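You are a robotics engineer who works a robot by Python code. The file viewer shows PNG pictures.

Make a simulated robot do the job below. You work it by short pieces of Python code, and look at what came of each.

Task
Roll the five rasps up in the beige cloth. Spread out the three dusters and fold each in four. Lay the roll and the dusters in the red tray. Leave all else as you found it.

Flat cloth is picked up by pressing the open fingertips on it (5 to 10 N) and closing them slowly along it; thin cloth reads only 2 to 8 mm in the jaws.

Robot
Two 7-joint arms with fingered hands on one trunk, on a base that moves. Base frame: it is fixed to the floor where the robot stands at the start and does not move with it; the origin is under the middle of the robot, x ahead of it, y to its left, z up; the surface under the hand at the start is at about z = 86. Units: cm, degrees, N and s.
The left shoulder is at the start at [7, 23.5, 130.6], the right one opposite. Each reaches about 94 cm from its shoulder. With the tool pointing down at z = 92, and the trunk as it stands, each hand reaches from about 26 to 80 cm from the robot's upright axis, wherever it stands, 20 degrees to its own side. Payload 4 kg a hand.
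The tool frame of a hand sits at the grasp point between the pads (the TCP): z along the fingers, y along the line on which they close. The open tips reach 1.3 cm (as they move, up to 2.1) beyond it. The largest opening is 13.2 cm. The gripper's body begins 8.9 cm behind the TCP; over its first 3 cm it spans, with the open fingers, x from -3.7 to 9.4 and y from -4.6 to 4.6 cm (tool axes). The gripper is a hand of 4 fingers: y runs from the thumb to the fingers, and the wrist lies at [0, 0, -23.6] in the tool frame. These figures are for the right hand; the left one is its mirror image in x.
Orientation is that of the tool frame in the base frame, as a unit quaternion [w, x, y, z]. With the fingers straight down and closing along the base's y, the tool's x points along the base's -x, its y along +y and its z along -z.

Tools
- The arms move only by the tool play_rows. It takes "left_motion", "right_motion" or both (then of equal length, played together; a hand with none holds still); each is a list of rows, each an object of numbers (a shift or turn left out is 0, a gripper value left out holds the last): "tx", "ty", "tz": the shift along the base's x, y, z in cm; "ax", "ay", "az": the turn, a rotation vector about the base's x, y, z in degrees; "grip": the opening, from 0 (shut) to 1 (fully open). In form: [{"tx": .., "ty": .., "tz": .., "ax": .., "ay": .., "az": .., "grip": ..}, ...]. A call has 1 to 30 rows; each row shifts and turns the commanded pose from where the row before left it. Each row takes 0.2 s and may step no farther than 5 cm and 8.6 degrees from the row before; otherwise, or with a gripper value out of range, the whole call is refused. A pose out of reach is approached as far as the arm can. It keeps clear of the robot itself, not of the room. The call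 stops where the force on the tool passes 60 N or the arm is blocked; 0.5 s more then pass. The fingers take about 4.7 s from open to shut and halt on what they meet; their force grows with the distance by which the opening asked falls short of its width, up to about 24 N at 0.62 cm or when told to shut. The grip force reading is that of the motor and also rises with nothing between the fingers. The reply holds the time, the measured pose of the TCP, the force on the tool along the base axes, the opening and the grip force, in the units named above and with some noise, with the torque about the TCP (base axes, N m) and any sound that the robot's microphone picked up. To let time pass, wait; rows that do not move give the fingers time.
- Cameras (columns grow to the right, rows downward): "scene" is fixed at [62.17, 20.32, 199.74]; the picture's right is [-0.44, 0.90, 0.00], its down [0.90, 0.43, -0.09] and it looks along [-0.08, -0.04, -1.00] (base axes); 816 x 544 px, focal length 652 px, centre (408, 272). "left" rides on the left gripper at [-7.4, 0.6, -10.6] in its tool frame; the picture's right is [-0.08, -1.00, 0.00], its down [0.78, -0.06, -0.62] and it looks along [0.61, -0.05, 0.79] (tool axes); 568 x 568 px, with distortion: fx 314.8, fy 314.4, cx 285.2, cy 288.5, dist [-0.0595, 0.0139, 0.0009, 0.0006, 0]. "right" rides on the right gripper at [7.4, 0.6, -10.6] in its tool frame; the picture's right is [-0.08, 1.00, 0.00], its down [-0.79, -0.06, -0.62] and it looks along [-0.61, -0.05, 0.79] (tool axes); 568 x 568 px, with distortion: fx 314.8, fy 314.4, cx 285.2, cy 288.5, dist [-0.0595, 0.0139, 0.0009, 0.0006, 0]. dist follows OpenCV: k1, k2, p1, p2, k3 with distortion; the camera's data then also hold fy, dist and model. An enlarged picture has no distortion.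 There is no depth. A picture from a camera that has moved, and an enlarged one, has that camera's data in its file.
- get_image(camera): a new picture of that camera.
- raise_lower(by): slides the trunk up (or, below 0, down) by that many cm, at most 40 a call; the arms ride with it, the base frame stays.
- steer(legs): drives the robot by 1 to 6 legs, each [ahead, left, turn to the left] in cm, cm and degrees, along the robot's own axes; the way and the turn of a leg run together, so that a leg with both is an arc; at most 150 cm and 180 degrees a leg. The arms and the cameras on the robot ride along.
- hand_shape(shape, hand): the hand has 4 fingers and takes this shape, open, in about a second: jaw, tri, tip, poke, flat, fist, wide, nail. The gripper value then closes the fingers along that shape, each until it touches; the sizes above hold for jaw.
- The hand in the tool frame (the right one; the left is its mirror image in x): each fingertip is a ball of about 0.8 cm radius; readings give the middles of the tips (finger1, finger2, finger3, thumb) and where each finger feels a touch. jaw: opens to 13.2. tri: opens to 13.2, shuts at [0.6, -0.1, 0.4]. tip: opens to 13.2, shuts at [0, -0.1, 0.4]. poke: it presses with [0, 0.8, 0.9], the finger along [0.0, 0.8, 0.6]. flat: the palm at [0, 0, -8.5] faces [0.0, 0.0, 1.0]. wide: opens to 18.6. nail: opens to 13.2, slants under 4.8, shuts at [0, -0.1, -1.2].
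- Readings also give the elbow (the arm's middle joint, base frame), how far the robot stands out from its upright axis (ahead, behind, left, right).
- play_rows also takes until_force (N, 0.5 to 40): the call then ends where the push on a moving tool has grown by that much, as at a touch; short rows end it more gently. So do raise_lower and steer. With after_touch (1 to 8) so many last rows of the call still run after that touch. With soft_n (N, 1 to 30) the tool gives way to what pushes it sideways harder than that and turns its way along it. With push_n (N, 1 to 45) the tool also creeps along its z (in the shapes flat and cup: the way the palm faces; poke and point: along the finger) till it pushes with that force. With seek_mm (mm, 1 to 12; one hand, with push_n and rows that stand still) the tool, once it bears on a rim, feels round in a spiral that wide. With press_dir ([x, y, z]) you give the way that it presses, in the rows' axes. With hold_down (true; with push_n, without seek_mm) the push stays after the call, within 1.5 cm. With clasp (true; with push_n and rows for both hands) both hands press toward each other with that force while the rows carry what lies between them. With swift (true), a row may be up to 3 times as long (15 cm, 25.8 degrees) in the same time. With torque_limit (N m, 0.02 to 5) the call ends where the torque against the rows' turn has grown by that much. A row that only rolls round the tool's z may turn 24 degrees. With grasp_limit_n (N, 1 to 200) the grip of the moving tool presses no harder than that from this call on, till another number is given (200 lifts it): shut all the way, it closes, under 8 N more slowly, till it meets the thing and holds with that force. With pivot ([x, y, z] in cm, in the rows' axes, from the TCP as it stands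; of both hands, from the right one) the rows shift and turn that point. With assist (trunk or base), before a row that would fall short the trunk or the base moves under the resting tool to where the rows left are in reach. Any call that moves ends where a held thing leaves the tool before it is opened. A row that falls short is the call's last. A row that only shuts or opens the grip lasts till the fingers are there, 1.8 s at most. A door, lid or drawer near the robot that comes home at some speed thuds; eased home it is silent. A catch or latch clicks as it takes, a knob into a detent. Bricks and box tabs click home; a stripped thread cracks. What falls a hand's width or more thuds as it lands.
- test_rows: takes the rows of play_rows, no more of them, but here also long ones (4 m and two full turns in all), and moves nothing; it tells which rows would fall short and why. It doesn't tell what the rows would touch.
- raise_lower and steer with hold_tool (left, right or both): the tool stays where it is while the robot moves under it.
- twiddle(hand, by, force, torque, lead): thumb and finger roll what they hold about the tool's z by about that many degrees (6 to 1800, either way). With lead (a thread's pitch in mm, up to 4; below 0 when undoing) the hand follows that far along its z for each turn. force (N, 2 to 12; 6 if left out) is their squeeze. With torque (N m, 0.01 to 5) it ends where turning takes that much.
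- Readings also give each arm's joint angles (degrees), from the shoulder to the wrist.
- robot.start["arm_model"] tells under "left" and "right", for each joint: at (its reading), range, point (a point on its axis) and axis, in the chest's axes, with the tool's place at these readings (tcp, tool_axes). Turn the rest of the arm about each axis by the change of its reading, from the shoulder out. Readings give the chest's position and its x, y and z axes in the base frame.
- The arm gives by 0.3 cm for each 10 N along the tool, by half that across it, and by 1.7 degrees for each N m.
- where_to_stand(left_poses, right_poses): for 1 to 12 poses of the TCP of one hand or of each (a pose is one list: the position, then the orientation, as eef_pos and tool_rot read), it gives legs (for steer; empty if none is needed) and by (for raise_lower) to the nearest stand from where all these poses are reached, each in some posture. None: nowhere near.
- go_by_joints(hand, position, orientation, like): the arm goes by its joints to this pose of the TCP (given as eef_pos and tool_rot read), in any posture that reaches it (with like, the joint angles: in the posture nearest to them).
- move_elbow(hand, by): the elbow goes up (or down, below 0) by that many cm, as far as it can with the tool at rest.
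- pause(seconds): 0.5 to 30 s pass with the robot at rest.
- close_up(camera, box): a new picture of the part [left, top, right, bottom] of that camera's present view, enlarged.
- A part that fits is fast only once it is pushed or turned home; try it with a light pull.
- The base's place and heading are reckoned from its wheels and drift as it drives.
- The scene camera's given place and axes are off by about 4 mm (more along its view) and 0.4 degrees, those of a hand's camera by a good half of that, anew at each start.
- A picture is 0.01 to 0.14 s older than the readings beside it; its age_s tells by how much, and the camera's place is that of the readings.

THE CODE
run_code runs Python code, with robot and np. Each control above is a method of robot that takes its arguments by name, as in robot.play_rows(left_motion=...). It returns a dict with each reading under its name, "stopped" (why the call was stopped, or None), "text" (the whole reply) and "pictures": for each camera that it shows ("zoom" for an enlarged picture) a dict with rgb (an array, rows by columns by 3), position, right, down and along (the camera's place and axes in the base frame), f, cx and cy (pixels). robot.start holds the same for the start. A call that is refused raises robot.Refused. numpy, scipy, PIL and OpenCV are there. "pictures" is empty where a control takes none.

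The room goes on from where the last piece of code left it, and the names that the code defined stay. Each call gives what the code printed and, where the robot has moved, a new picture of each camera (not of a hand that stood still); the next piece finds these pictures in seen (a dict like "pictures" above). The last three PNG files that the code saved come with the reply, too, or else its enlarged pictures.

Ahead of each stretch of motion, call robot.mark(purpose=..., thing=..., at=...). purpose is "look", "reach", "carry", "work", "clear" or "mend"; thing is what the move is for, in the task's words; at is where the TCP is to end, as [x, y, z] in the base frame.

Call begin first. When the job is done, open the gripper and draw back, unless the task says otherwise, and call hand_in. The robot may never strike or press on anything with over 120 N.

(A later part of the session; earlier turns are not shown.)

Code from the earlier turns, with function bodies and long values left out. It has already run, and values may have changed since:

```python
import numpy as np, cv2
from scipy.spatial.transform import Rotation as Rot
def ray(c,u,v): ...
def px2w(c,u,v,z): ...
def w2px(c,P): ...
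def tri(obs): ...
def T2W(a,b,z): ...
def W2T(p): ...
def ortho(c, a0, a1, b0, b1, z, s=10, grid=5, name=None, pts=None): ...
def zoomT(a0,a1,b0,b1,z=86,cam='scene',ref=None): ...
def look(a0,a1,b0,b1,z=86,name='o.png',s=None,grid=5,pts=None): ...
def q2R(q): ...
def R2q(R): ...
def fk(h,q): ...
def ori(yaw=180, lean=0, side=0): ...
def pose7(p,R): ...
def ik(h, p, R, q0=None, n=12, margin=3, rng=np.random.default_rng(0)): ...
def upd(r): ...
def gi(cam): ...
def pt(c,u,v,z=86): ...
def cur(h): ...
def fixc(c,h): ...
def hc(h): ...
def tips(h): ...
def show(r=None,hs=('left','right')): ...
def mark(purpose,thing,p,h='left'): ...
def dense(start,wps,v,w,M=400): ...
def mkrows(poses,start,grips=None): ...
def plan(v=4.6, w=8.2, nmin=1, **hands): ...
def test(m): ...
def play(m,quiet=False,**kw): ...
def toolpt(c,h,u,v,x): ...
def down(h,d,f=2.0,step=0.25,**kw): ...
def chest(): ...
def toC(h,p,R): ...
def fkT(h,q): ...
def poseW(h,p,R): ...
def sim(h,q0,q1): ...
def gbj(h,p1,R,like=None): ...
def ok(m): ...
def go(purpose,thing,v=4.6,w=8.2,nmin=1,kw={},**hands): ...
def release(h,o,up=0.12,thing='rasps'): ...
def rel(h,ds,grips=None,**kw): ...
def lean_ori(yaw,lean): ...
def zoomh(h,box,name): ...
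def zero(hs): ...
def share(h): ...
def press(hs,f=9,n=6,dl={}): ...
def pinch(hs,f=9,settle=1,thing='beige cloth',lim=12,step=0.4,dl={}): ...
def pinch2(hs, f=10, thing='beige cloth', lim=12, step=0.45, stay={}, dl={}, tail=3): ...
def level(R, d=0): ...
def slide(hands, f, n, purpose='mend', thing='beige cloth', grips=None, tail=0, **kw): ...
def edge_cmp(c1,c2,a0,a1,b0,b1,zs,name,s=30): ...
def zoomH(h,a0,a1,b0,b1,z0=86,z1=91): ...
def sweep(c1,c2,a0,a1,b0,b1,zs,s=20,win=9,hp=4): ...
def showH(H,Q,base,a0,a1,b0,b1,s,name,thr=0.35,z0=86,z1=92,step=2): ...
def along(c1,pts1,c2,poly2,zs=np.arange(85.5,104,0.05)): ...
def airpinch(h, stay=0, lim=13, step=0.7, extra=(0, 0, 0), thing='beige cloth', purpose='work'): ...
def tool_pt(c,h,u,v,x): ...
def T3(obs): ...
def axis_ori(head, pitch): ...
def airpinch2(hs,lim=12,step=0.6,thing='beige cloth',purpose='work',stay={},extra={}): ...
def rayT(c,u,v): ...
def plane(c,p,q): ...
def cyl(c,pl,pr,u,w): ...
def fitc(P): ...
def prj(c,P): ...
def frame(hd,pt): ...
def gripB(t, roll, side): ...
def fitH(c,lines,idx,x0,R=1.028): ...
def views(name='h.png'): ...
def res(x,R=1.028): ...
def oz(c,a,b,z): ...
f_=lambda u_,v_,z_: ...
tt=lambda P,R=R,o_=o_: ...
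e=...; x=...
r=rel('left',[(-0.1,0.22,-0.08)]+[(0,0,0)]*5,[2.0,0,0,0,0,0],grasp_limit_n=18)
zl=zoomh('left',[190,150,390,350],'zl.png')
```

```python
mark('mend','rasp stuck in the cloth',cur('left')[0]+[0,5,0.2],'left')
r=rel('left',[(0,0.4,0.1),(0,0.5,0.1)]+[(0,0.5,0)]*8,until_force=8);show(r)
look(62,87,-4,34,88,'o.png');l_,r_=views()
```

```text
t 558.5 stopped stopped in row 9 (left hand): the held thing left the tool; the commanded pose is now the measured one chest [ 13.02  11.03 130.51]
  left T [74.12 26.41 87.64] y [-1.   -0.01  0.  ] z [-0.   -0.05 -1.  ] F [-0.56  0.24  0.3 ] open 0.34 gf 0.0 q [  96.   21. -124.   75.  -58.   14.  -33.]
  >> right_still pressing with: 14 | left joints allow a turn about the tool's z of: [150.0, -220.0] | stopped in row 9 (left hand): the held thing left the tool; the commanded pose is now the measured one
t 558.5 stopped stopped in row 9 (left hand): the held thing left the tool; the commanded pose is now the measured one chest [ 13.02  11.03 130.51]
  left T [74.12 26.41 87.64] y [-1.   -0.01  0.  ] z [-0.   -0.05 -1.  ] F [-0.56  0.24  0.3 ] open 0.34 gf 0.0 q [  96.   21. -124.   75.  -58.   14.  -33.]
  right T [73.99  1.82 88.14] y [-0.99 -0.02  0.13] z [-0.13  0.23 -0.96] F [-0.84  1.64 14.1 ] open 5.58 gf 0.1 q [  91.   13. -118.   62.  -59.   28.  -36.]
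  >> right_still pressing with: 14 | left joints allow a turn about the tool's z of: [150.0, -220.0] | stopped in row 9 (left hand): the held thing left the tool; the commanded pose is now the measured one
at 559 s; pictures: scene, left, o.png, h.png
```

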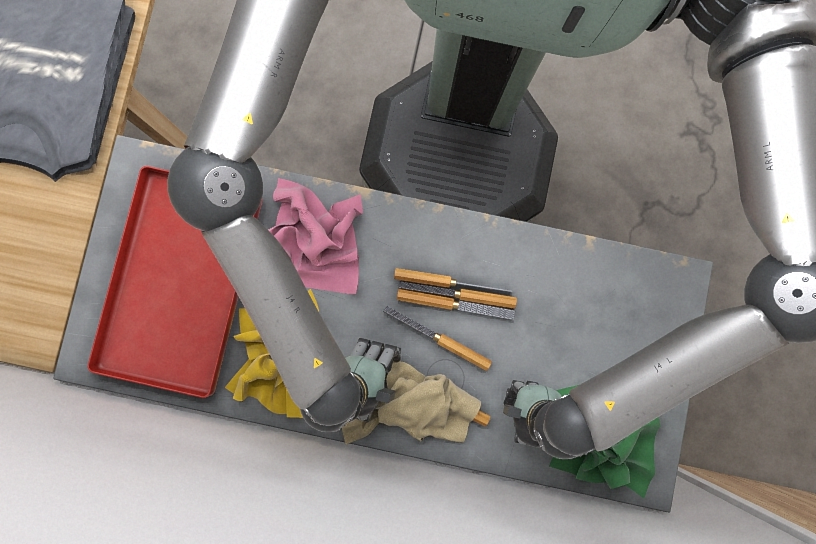

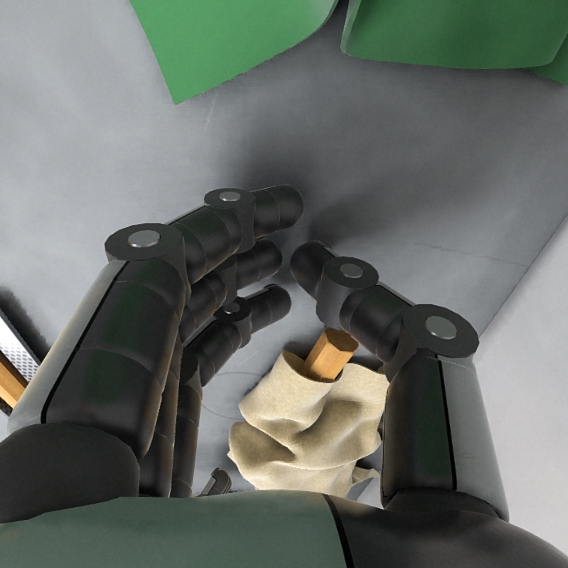

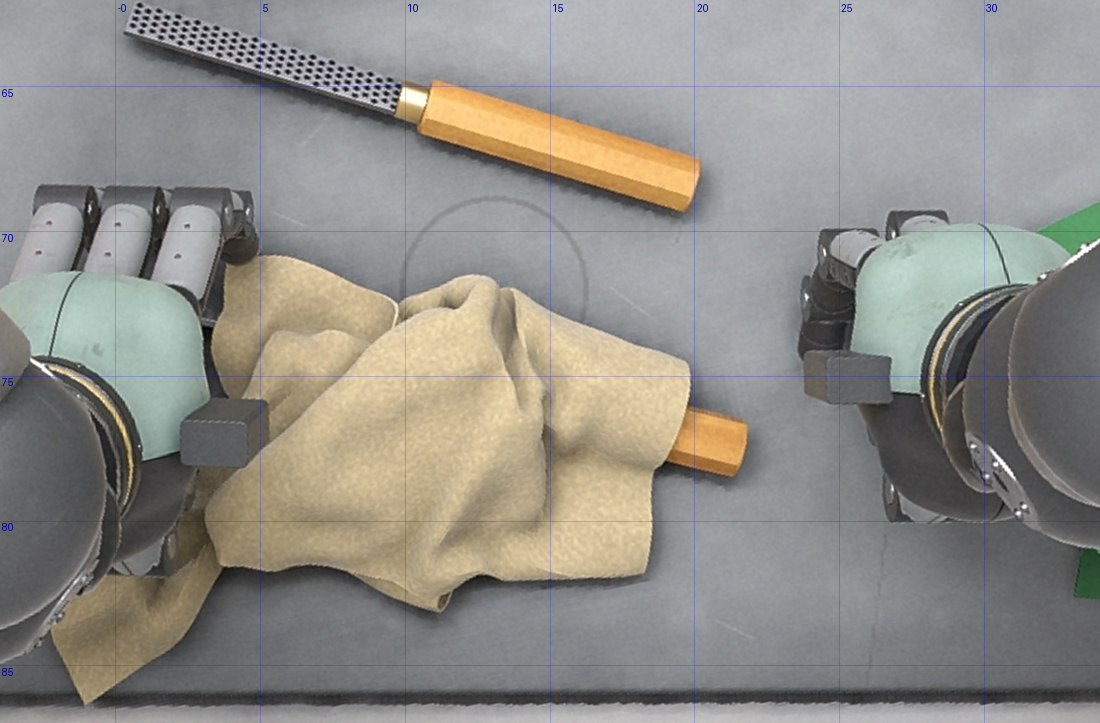

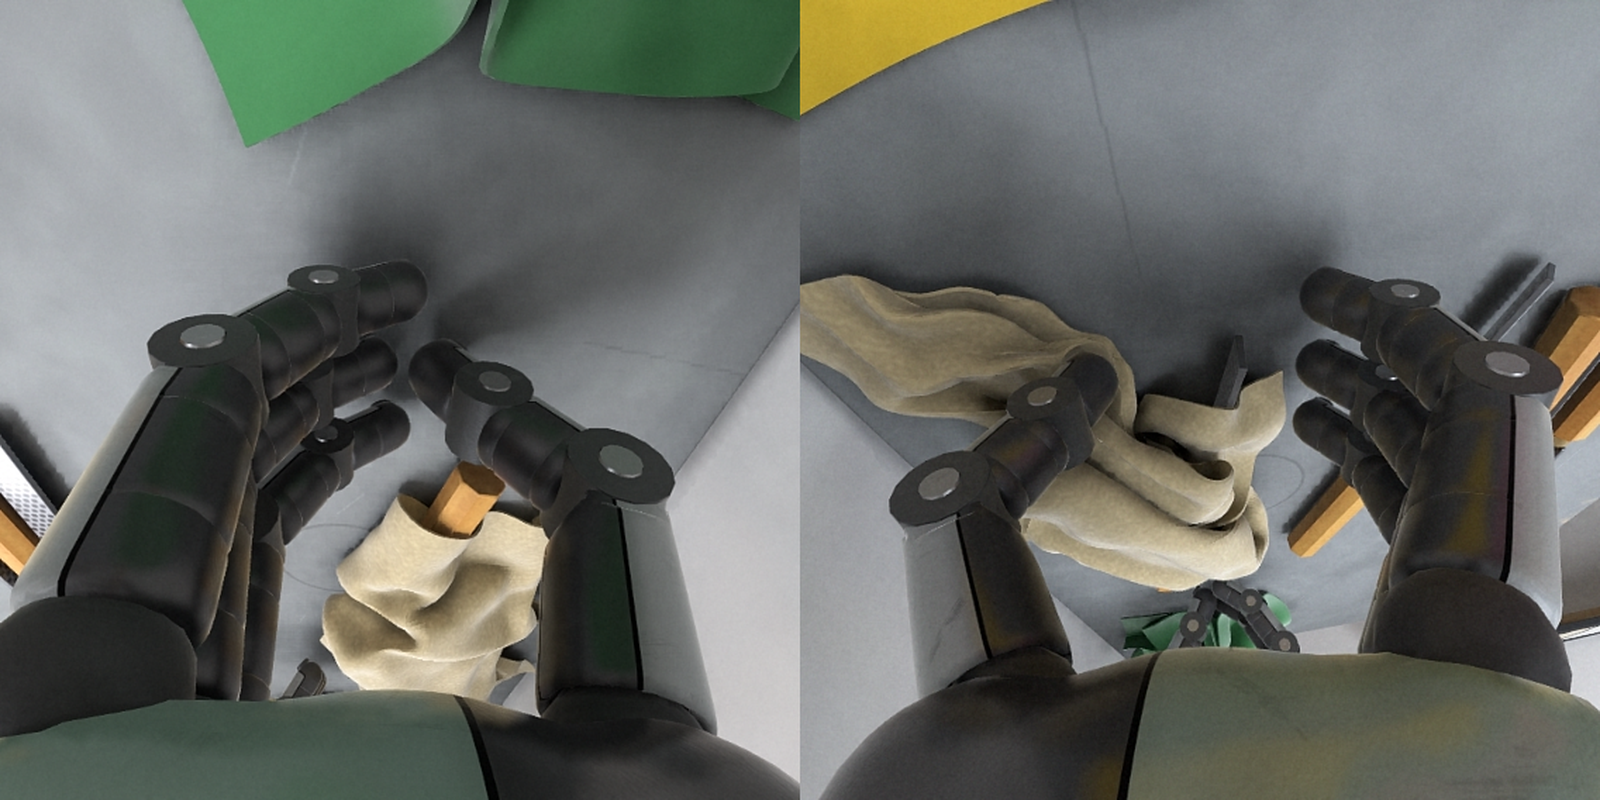

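```python
zl=zoomh('left',[270,300,390,420],'zl.png')
c,_=look(72,82,15,25,87,'o.png',grid=1)
```

```text
at 559 s; pictures: zl.png, o.png
```

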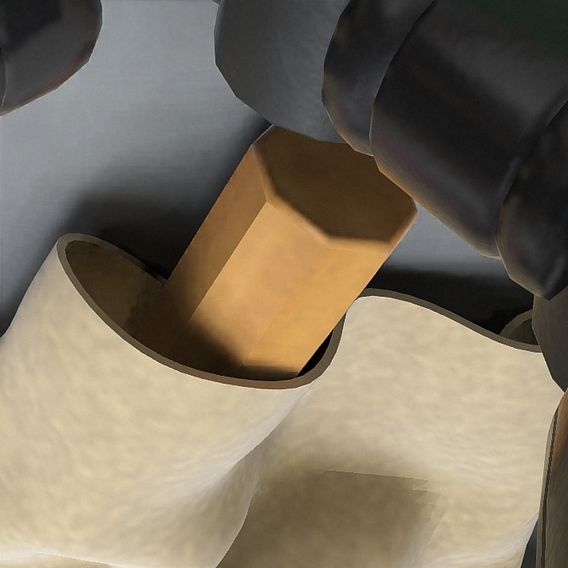

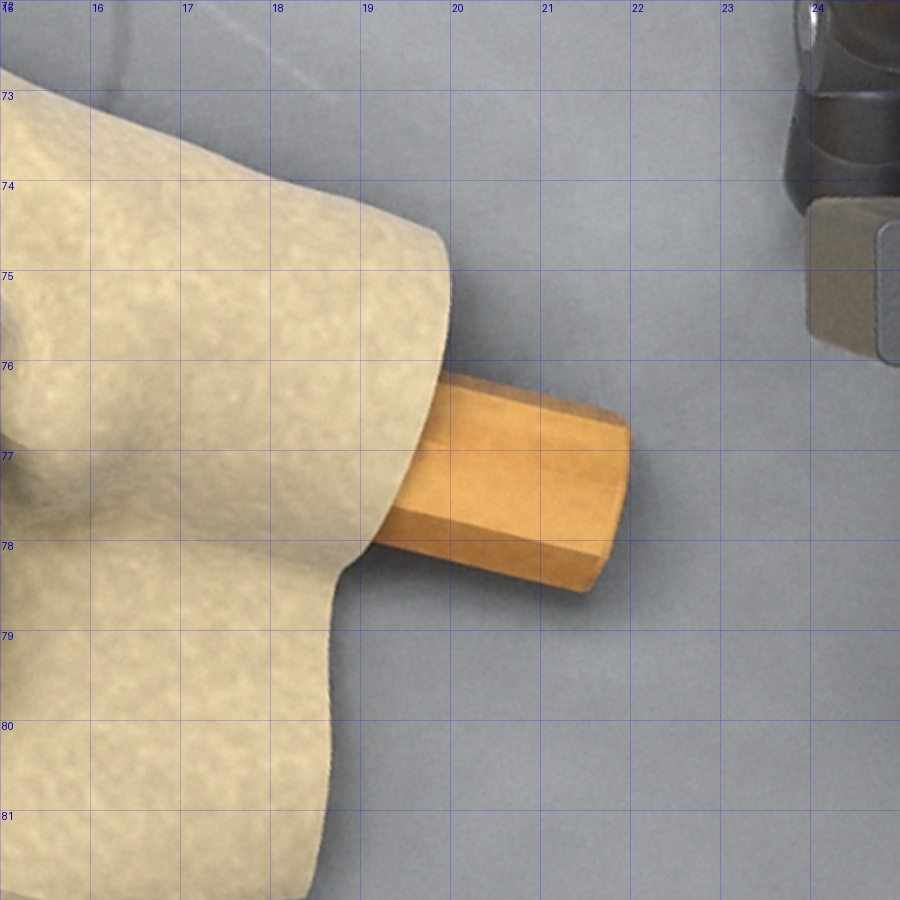

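```python
pb=W2T(px2w(zl,335,180,87.05));print(pb,T3([(zl,335,180),(c,*oz(c,77.55,21.8,87))]))
hd=np.radians(13);dd=np.array([np.sin(hd),np.cos(hd),0])
R=Rot.from_rotvec(np.radians(-24)*np.array([np.cos(hd),-np.sin(hd),0])).as_matrix()@ori(167,0,0);print(np.round(R[:,2],2))
pv=np.array([pb[0],pb[1],88.4])-dd*1.1-R[:,2]*0.45-R[:,1]*(-0.08)
r=go('mend','rasp stuck in the cloth',v=2.0,nmin=7,left=[(cur('left')[0]+[0.5,0,2.5],ori(176,0,-12),0.9),(pv+[0,0.5,1.6],R,0.9),(pv+[0,0,0.9],R,0.9)])
zl=zoomh('left',[190,150,390,350],'zl.png');print(np.round(tips('left'),2))
```

```text
[77.48 21.7  87.05] (array([77.5 , 21.77, 87.11]), [0.04, 0.04])
[-0.09 -0.4  -0.91]
t 560.5 stopped None chest [ 13.03  11.03 130.53]
  left T [77.24 20.83 89.71] y [-0.97  0.23  0.  ] z [-0.09 -0.39 -0.92] F [-0.36 -0.22  0.2 ] open 0.85 gf 0.1 q [  92.   20. -121.   61.  -49.   36.  -53.]
  >> right_still pressing with: 14 | left joints allow a turn about the tool's z of: [140.0, -250.0]
[[76.56 22.95 88.34]
 [75.98 20.92 89.2 ]
 [75.5  18.92 90.22]
 [78.59 20.37 89.46]]
at 561 s; pictures: scene, left, zl.png
```

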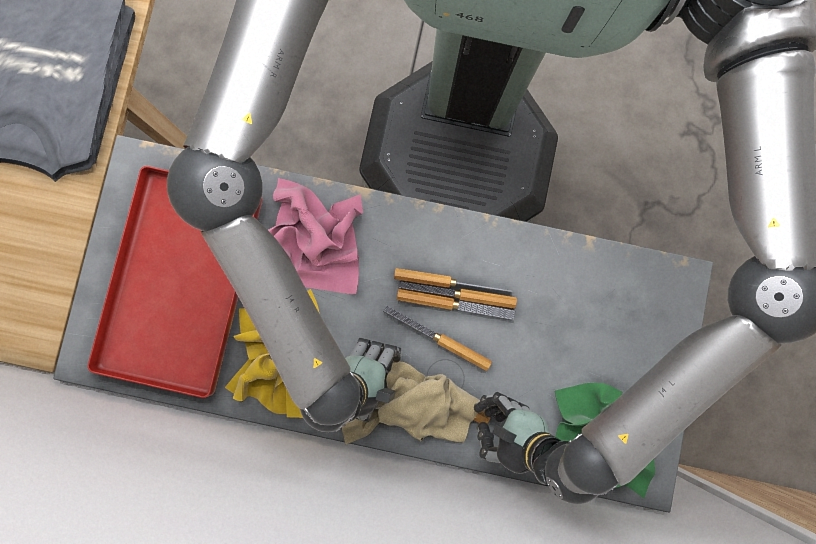

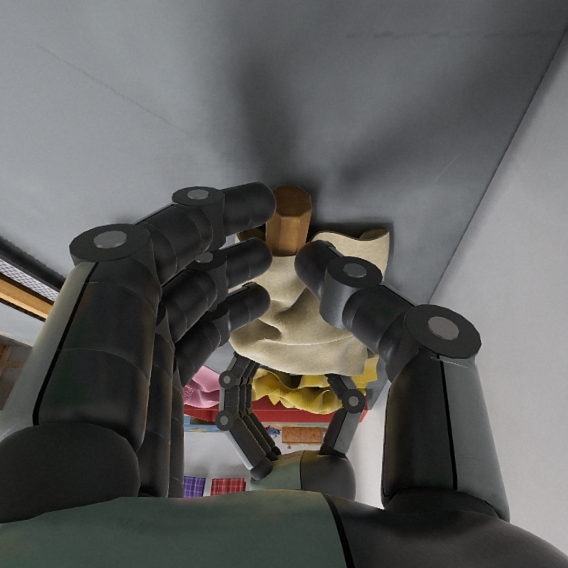

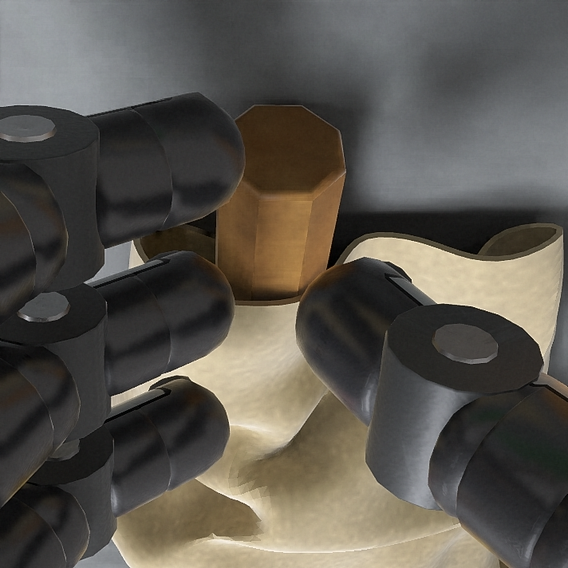

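```python
mark('mend','rasp stuck in the cloth',cur('left')[0]-[0,0,1.0],'left')
r=down('left',1.3,f=4,step=0.22)
r=upd(robot.play_rows(left_motion=[{'tz':0}]*6,push_n=18,press_dir=[0,0,-1],hold_down=True,grasp_limit_n=24));show(r)
print(np.round(tips('left'),2));zl=zoomh('left',[190,150,390,350],'zl.png')
```

```text
t 562.2 stopped None chest [ 13.03  11.02 130.53]
  left T [77.21 20.82 88.41] y [-0.97  0.23  0.  ] z [-0.09 -0.39 -0.91] F [-0.68 -0.25  0.5 ] open 0.85 gf 0.0 q [  90.   20. -122.   60.  -48.   36.  -53.]
  >> right_still pressing with: 14 | left joints allow a turn about the tool's z of: [140.0, -250.0]
t 563.6 stopped None chest [ 12.72  10.99 130.52]
  left T [77.24 20.77 88.04] y [-0.97  0.23  0.  ] z [-0.09 -0.39 -0.92] F [-4.3   1.35 19.  ] open 0.99 gf 0.0 q [  90.   19. -122.   58.  -48.   36.  -54.]
  right T [73.89  1.79 88.16] y [-0.99 -0.02  0.13] z [-0.13  0.23 -0.96] F [-0.36  2.35 14.2 ] open 5.64 gf 0.1 q [  91.   13. -119.   61.  -58.   28.  -36.]
  >> left_mean force: [-3.03, 0.24, 13.4] | left_still pressing with: 18 | left_touch: [[-2.87, 1.03, 1.43], [-0.24, 0.94, 0.92], -, [-0.16, -0.72, 0.94]] | right_mean force: [-1.13, 2.0, 13.81] | right_still pressing with: 14 | left joints allow a turn about the tool's z of: [140.0, -260.0]
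[[76.55 22.9  86.68]
 [75.94 20.91 87.61]
 [75.51 18.86 88.54]
 [78.59 20.33 87.79]]
at 564 s; pictures: scene, left, zl.png
```

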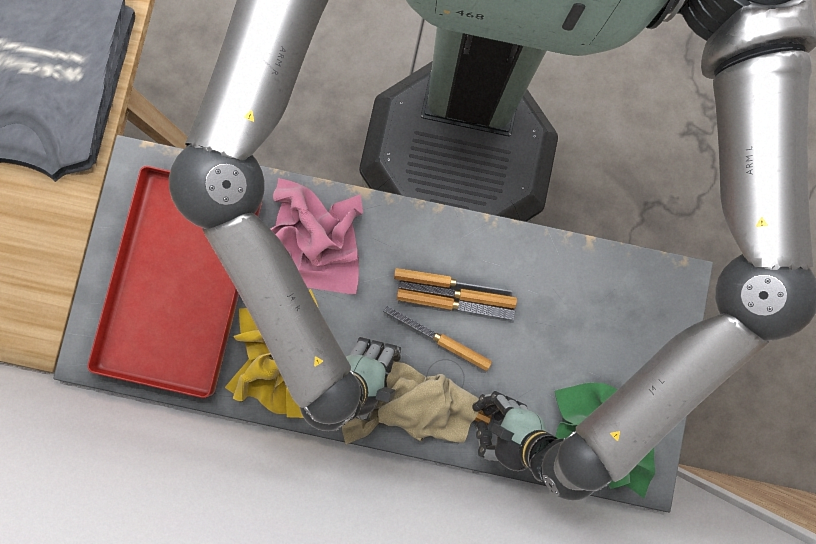

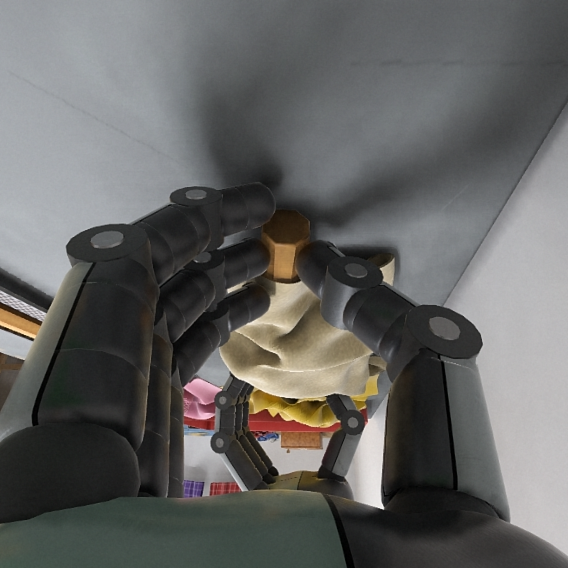

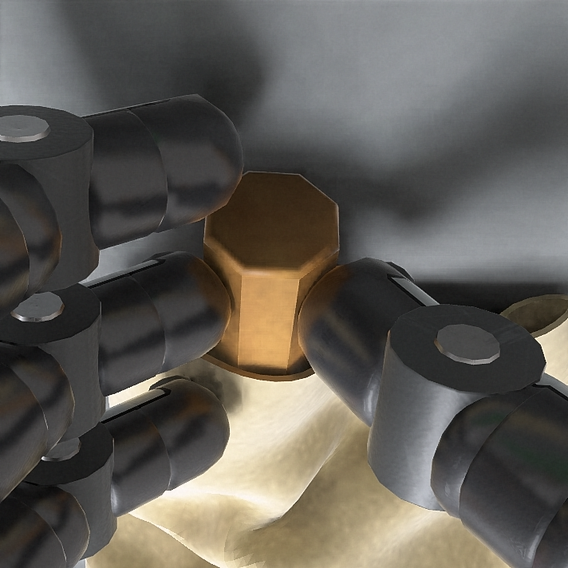

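```python
r=upd(robot.play_rows(left_motion=[{'grip':0.5/13.2}]+[{'tz':0}]*5,push_n=18,press_dir=[0,0,-1],hold_down=True));show(r)
print(np.round(tips('left'),2));zl=zoomh('left',[190,150,390,350],'zl.png')
```

```text
t 565.1 stopped None chest [ 12.76  10.99 130.52]
  left T [77.26 20.76 88.  ] y [-0.97  0.23  0.  ] z [-0.09 -0.39 -0.91] F [-4.3   0.94 17.6 ] open 1.09 gf 4.8 q [  90.   19. -122.   58.  -48.   36.  -54.]
  right T [73.93  1.76 88.12] y [-0.99 -0.02  0.13] z [-0.13  0.23 -0.96] F [ 0.49  2.45 13.5 ] open 5.59 gf 0.1 q [  91.   13. -119.   61.  -59.   28.  -36.]
  >> left_mean force: [-4.44, -0.07, 17.52] | left_still pressing with: 18 | left_touch: [[-2.81, 1.17, 1.3], [-0.22, 0.87, 0.83], -, [-0.3, -0.77, 0.83]] | right_mean force: [-0.22, 2.26, 13.1] | right_still pressing with: 14 | left joints allow a turn about the tool's z of: [140.0, -260.0]
[[76.58 22.88 86.67]
 [75.95 20.89 87.57]
 [75.82 18.8  88.54]
 [78.52 20.32 87.58]]
at 565 s; pictures: scene, zl.png
```

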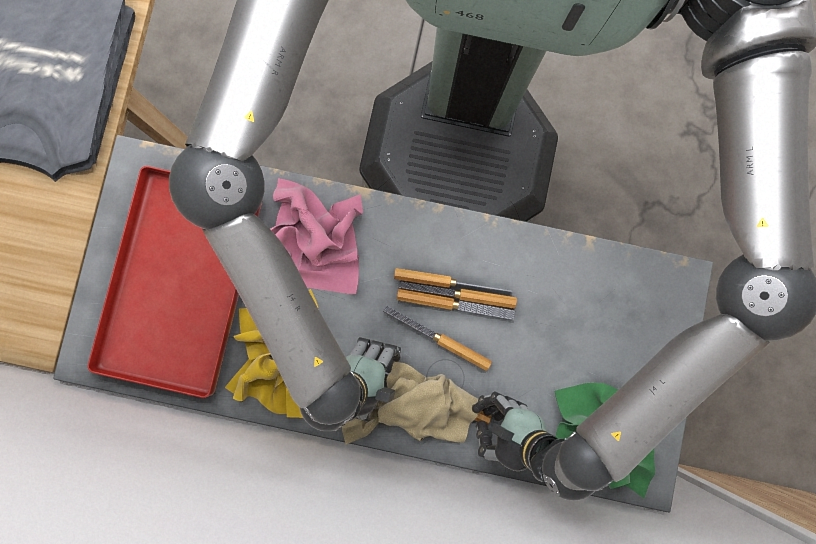

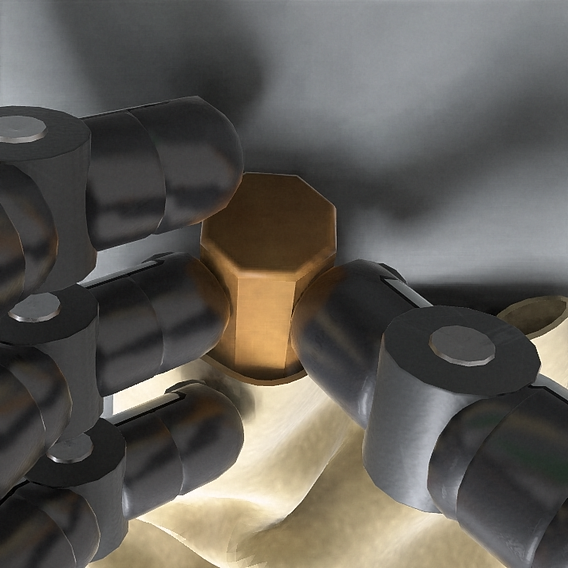

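```python
r=slide({'right':([-0.6,-3.4,0],None)},14,7,press_dir=[0,0,-1],hold_down=True);show(r)
look(62,87,-8,30,88,'o.png');l_,r_=views()
```

```text
t 567.4 stopped None chest [ 12.74  11.03 130.51]
  right T [73.32 -1.29 88.14] y [-0.99 -0.03  0.13] z [-0.13  0.24 -0.96] F [-0.08  6.91 14.2 ] open 5.54 gf 0.0 q [  92.   18. -119.   65.  -58.   27.  -38.]
  >> left_still pressing with: 18 | left_touch: [[-2.86, 1.12, 1.3], [-0.16, 0.85, 0.91], -, [-0.2, -0.72, 0.81]] | right_still pressing with: 14 | right joints allow a turn about the tool's z of: [230.0, -150.0]
t 567.4 stopped None chest [ 12.74  11.03 130.51]
  left T [77.27 20.76 88.  ] y [-0.97  0.23  0.  ] z [-0.09 -0.39 -0.91] F [-3.66 -0.25 17.6 ] open 1.09 gf 5.1 q [  90.   19. -122.   58.  -48.   36.  -54.]
  right T [73.32 -1.29 88.14] y [-0.99 -0.03  0.13] z [-0.13  0.24 -0.96] F [-0.08  6.91 14.2 ] open 5.54 gf 0.0 q [  92.   18. -119.   65.  -58.   27.  -38.]
  >> left_still pressing with: 18 | left_touch: [[-2.86, 1.12, 1.3], [-0.16, 0.85, 0.91], -, [-0.2, -0.72, 0.81]] | right_still pressing with: 14 | right joints allow a turn about the tool's z of: [230.0, -150.0]
at 567 s; pictures: scene, right, o.png, h.png
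```

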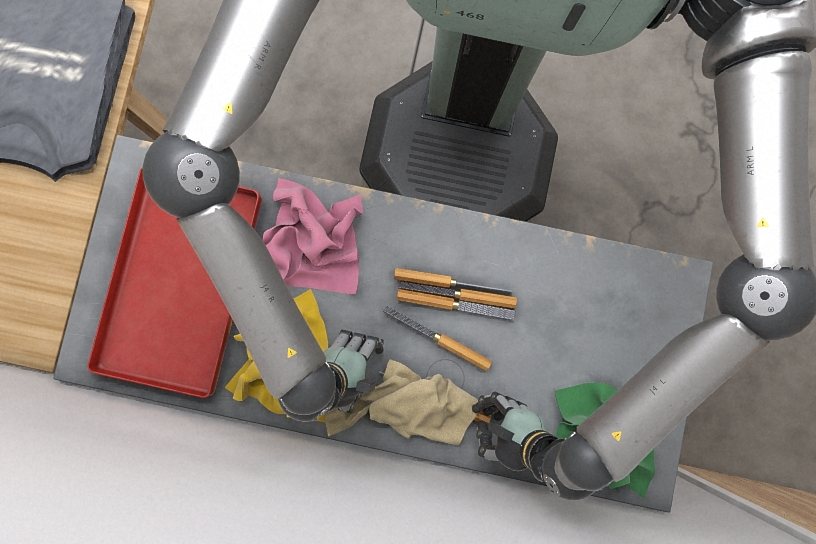

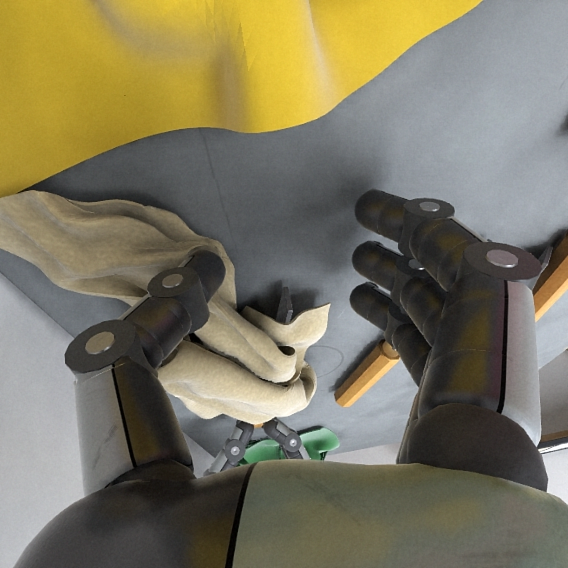

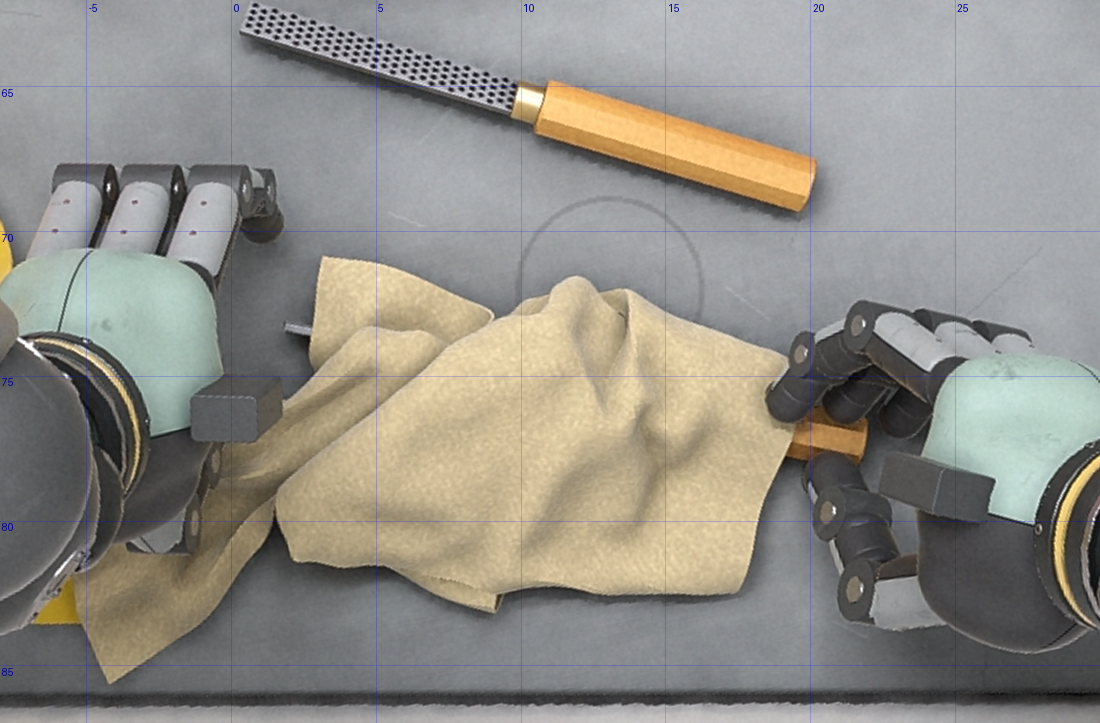

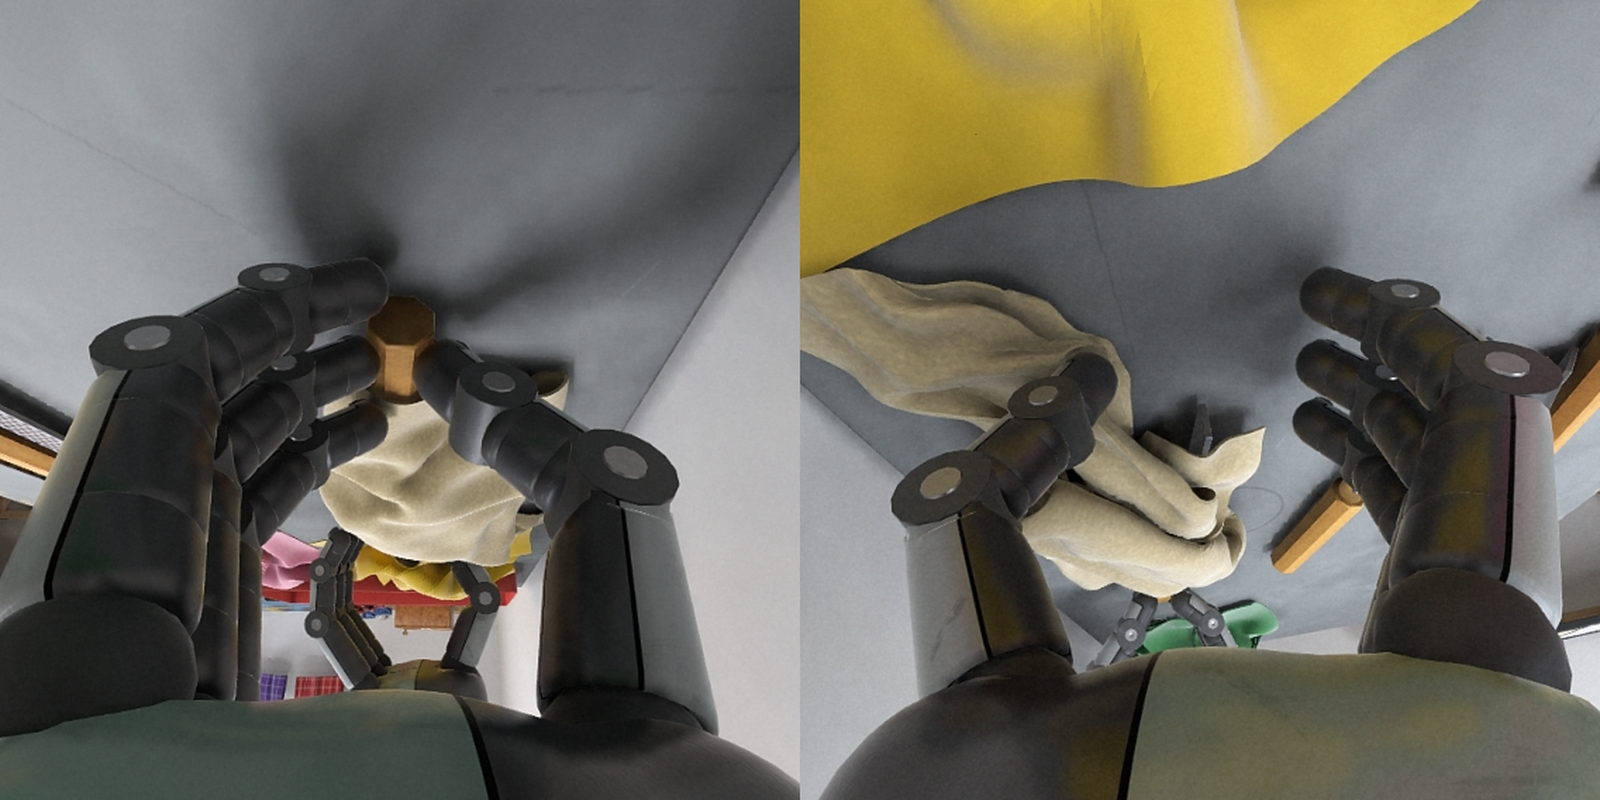

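```python
r=slide({'right':([-1.3,-4.0,0],None)},16,8,press_dir=[0,0,-1],hold_down=True);show(r)
look(62,87,-10,28,88,'o.png');l_,r_=views()
```

```text
t 569.9 stopped stopped in row 8 (left hand): the held thing left the tool; the commanded pose is now the measured one chest [ 12.8   10.84 130.49]
  right T [72.21 -5.56 88.15] y [-0.99 -0.02  0.12] z [-0.12  0.24 -0.96] F [-0.46 -0.61  3.6 ] open 5.51 gf 0.0 q [  93.   25. -119.   72.  -58.   25.  -40.]
  >> left_still pressing with: 18 | left_touch: [[-2.77, 0.92, 1.07], -, -, -] | right joints allow a turn about the tool's z of: [220.0, -150.0] | stopped in row 8 (left hand): the held thing left the tool; the commanded pose is now the measured one
t 569.9 stopped stopped in row 8 (left hand): the held thing left the tool; the commanded pose is now the measured one chest [ 12.8   10.84 130.49]
  left T [77.2  20.63 87.81] y [-0.97  0.22  0.01] z [-0.09 -0.39 -0.92] F [-6.97  1.38 18.1 ] open 0.8 gf 11.0 q [  90.   19. -122.   58.  -48.   36.  -53.]
  right T [72.21 -5.56 88.15] y [-0.99 -0.02  0.12] z [-0.12  0.24 -0.96] F [-0.46 -0.61  3.6 ] open 5.51 gf 0.0 q [  93.   25. -119.   72.  -58.   25.  -40.]
  >> left_still pressing with: 18 | left_touch: [[-2.77, 0.92, 1.07], -, -, -] | right joints allow a turn about the tool's z of: [220.0, -150.0] | stopped in row 8 (left hand): the held thing left the tool; the commanded pose is now the measured one
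at 570 s; pictures: scene, right, o.png, h.png
```

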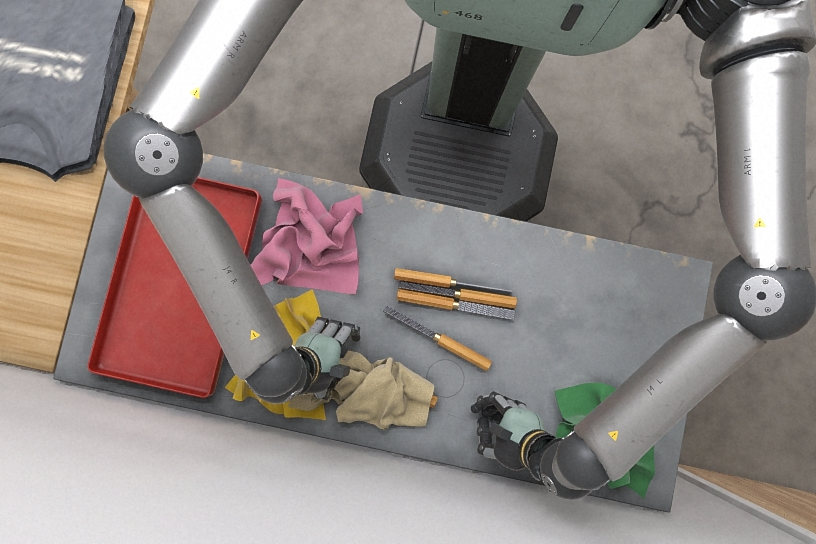

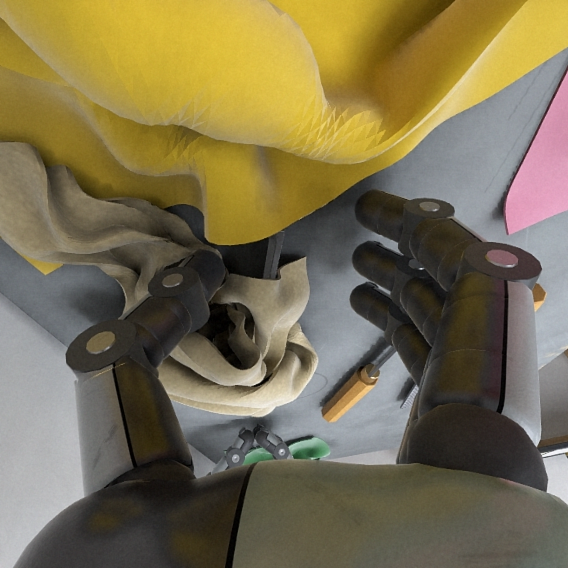

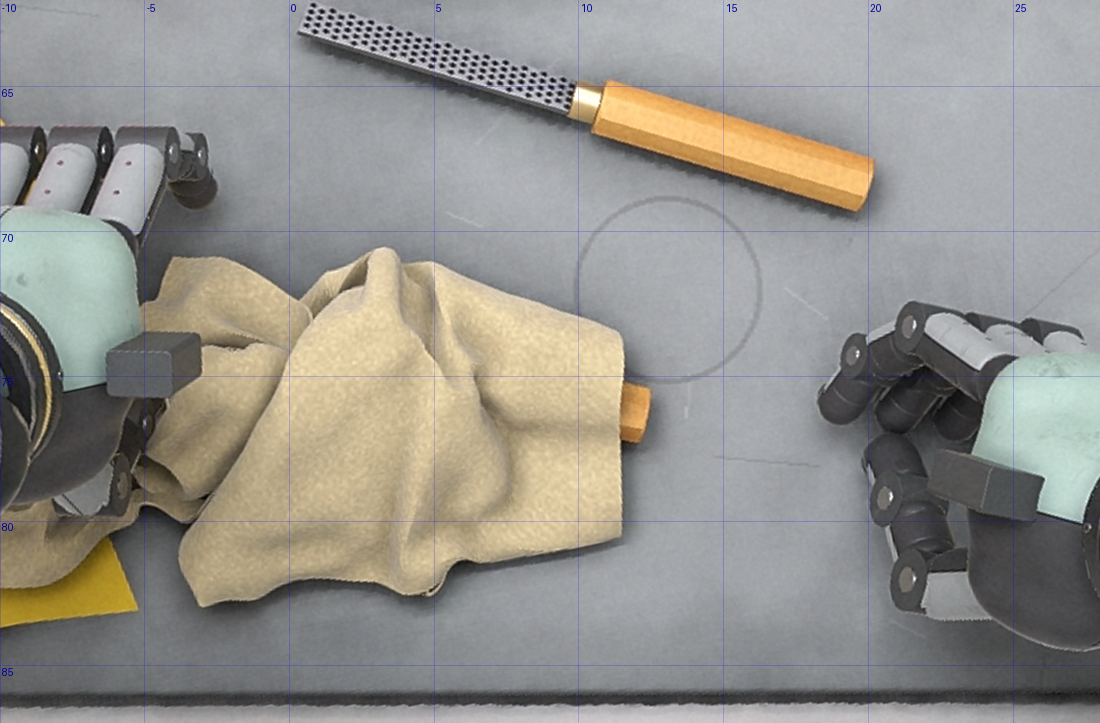

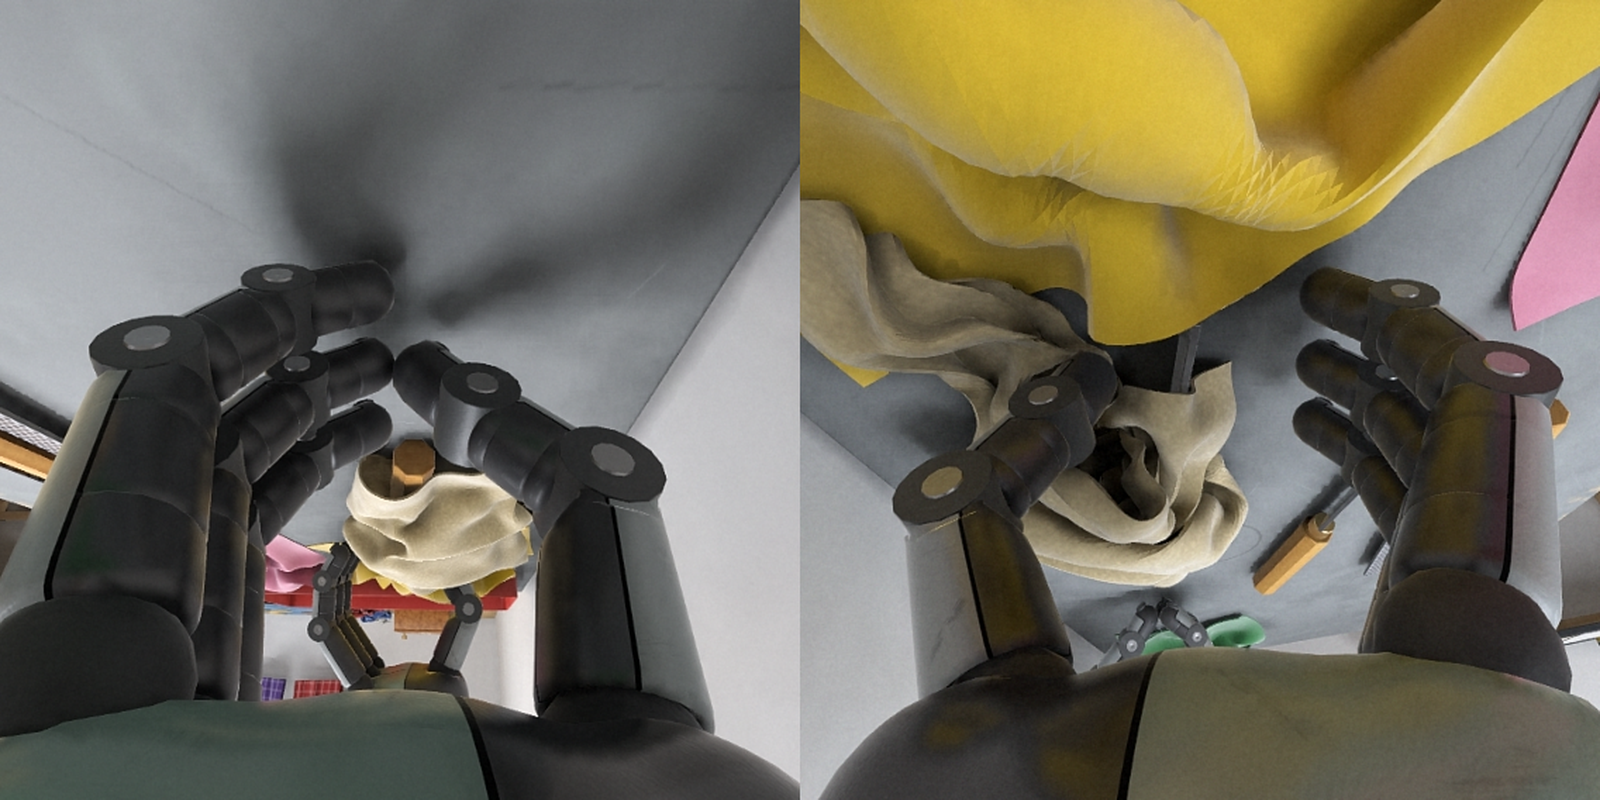

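```python
R=ori(180,-10,13);o_=5.6
tt=lambda P,R=R,o_=o_:np.array(P,float)-R@np.array([0,-(o_/2+0.95),0.33])
hd=np.radians(10.5);dd=np.array([np.sin(hd),np.cos(hd),0]);Rl=ori(169.5,0,-5)
pl=np.array([76.3,12.3,0])-dd*2.9
r=go('mend','beige cloth',v=2.2,nmin=8,right=[(tt([75.9,-5.6,89.8]),R,o_),(tt([76.2,-3.6,90.5]),R,o_),(tt([76.3,-2.7,89.6]),R,o_)],left=[(cur('left')[0]+[0,0,2.5],cur('left')[1],3.4),(pl+[0.4,3,93.5],ori(169.5,0,-10),3.4),(pl+[0,0,92.5],Rl,3.4)])
l_,r_=views();zl=zoomh('left',[170,60,410,300],'zl.png')
```

```text
t 572.8 stopped None chest [ 13.23  10.86 130.5 ]
  right T [72.79 -2.83 90.43] y [-0.98 -0.01  0.18] z [-0.18  0.22 -0.96] F [-0.32 -0.03  1.2 ] open 5.59 gf 0.2 q [  94.   19. -118.   67.  -63.   30.  -39.]
  left T [75.88  9.64 91.71] y [-0.98  0.18 -0.02] z [ 0.  -0.1 -1. ] F [-0.19  0.05  0.  ] open 3.38 gf 0.1 q [  96.    1. -120.   62.  -60.   21.  -36.]
  >> left joints allow a turn about the tool's z of: [150.0, -220.0] | right joints allow a turn about the tool's z of: [220.0, -150.0]
at 573 s; pictures: scene, right, left, h.png, zl.png
```

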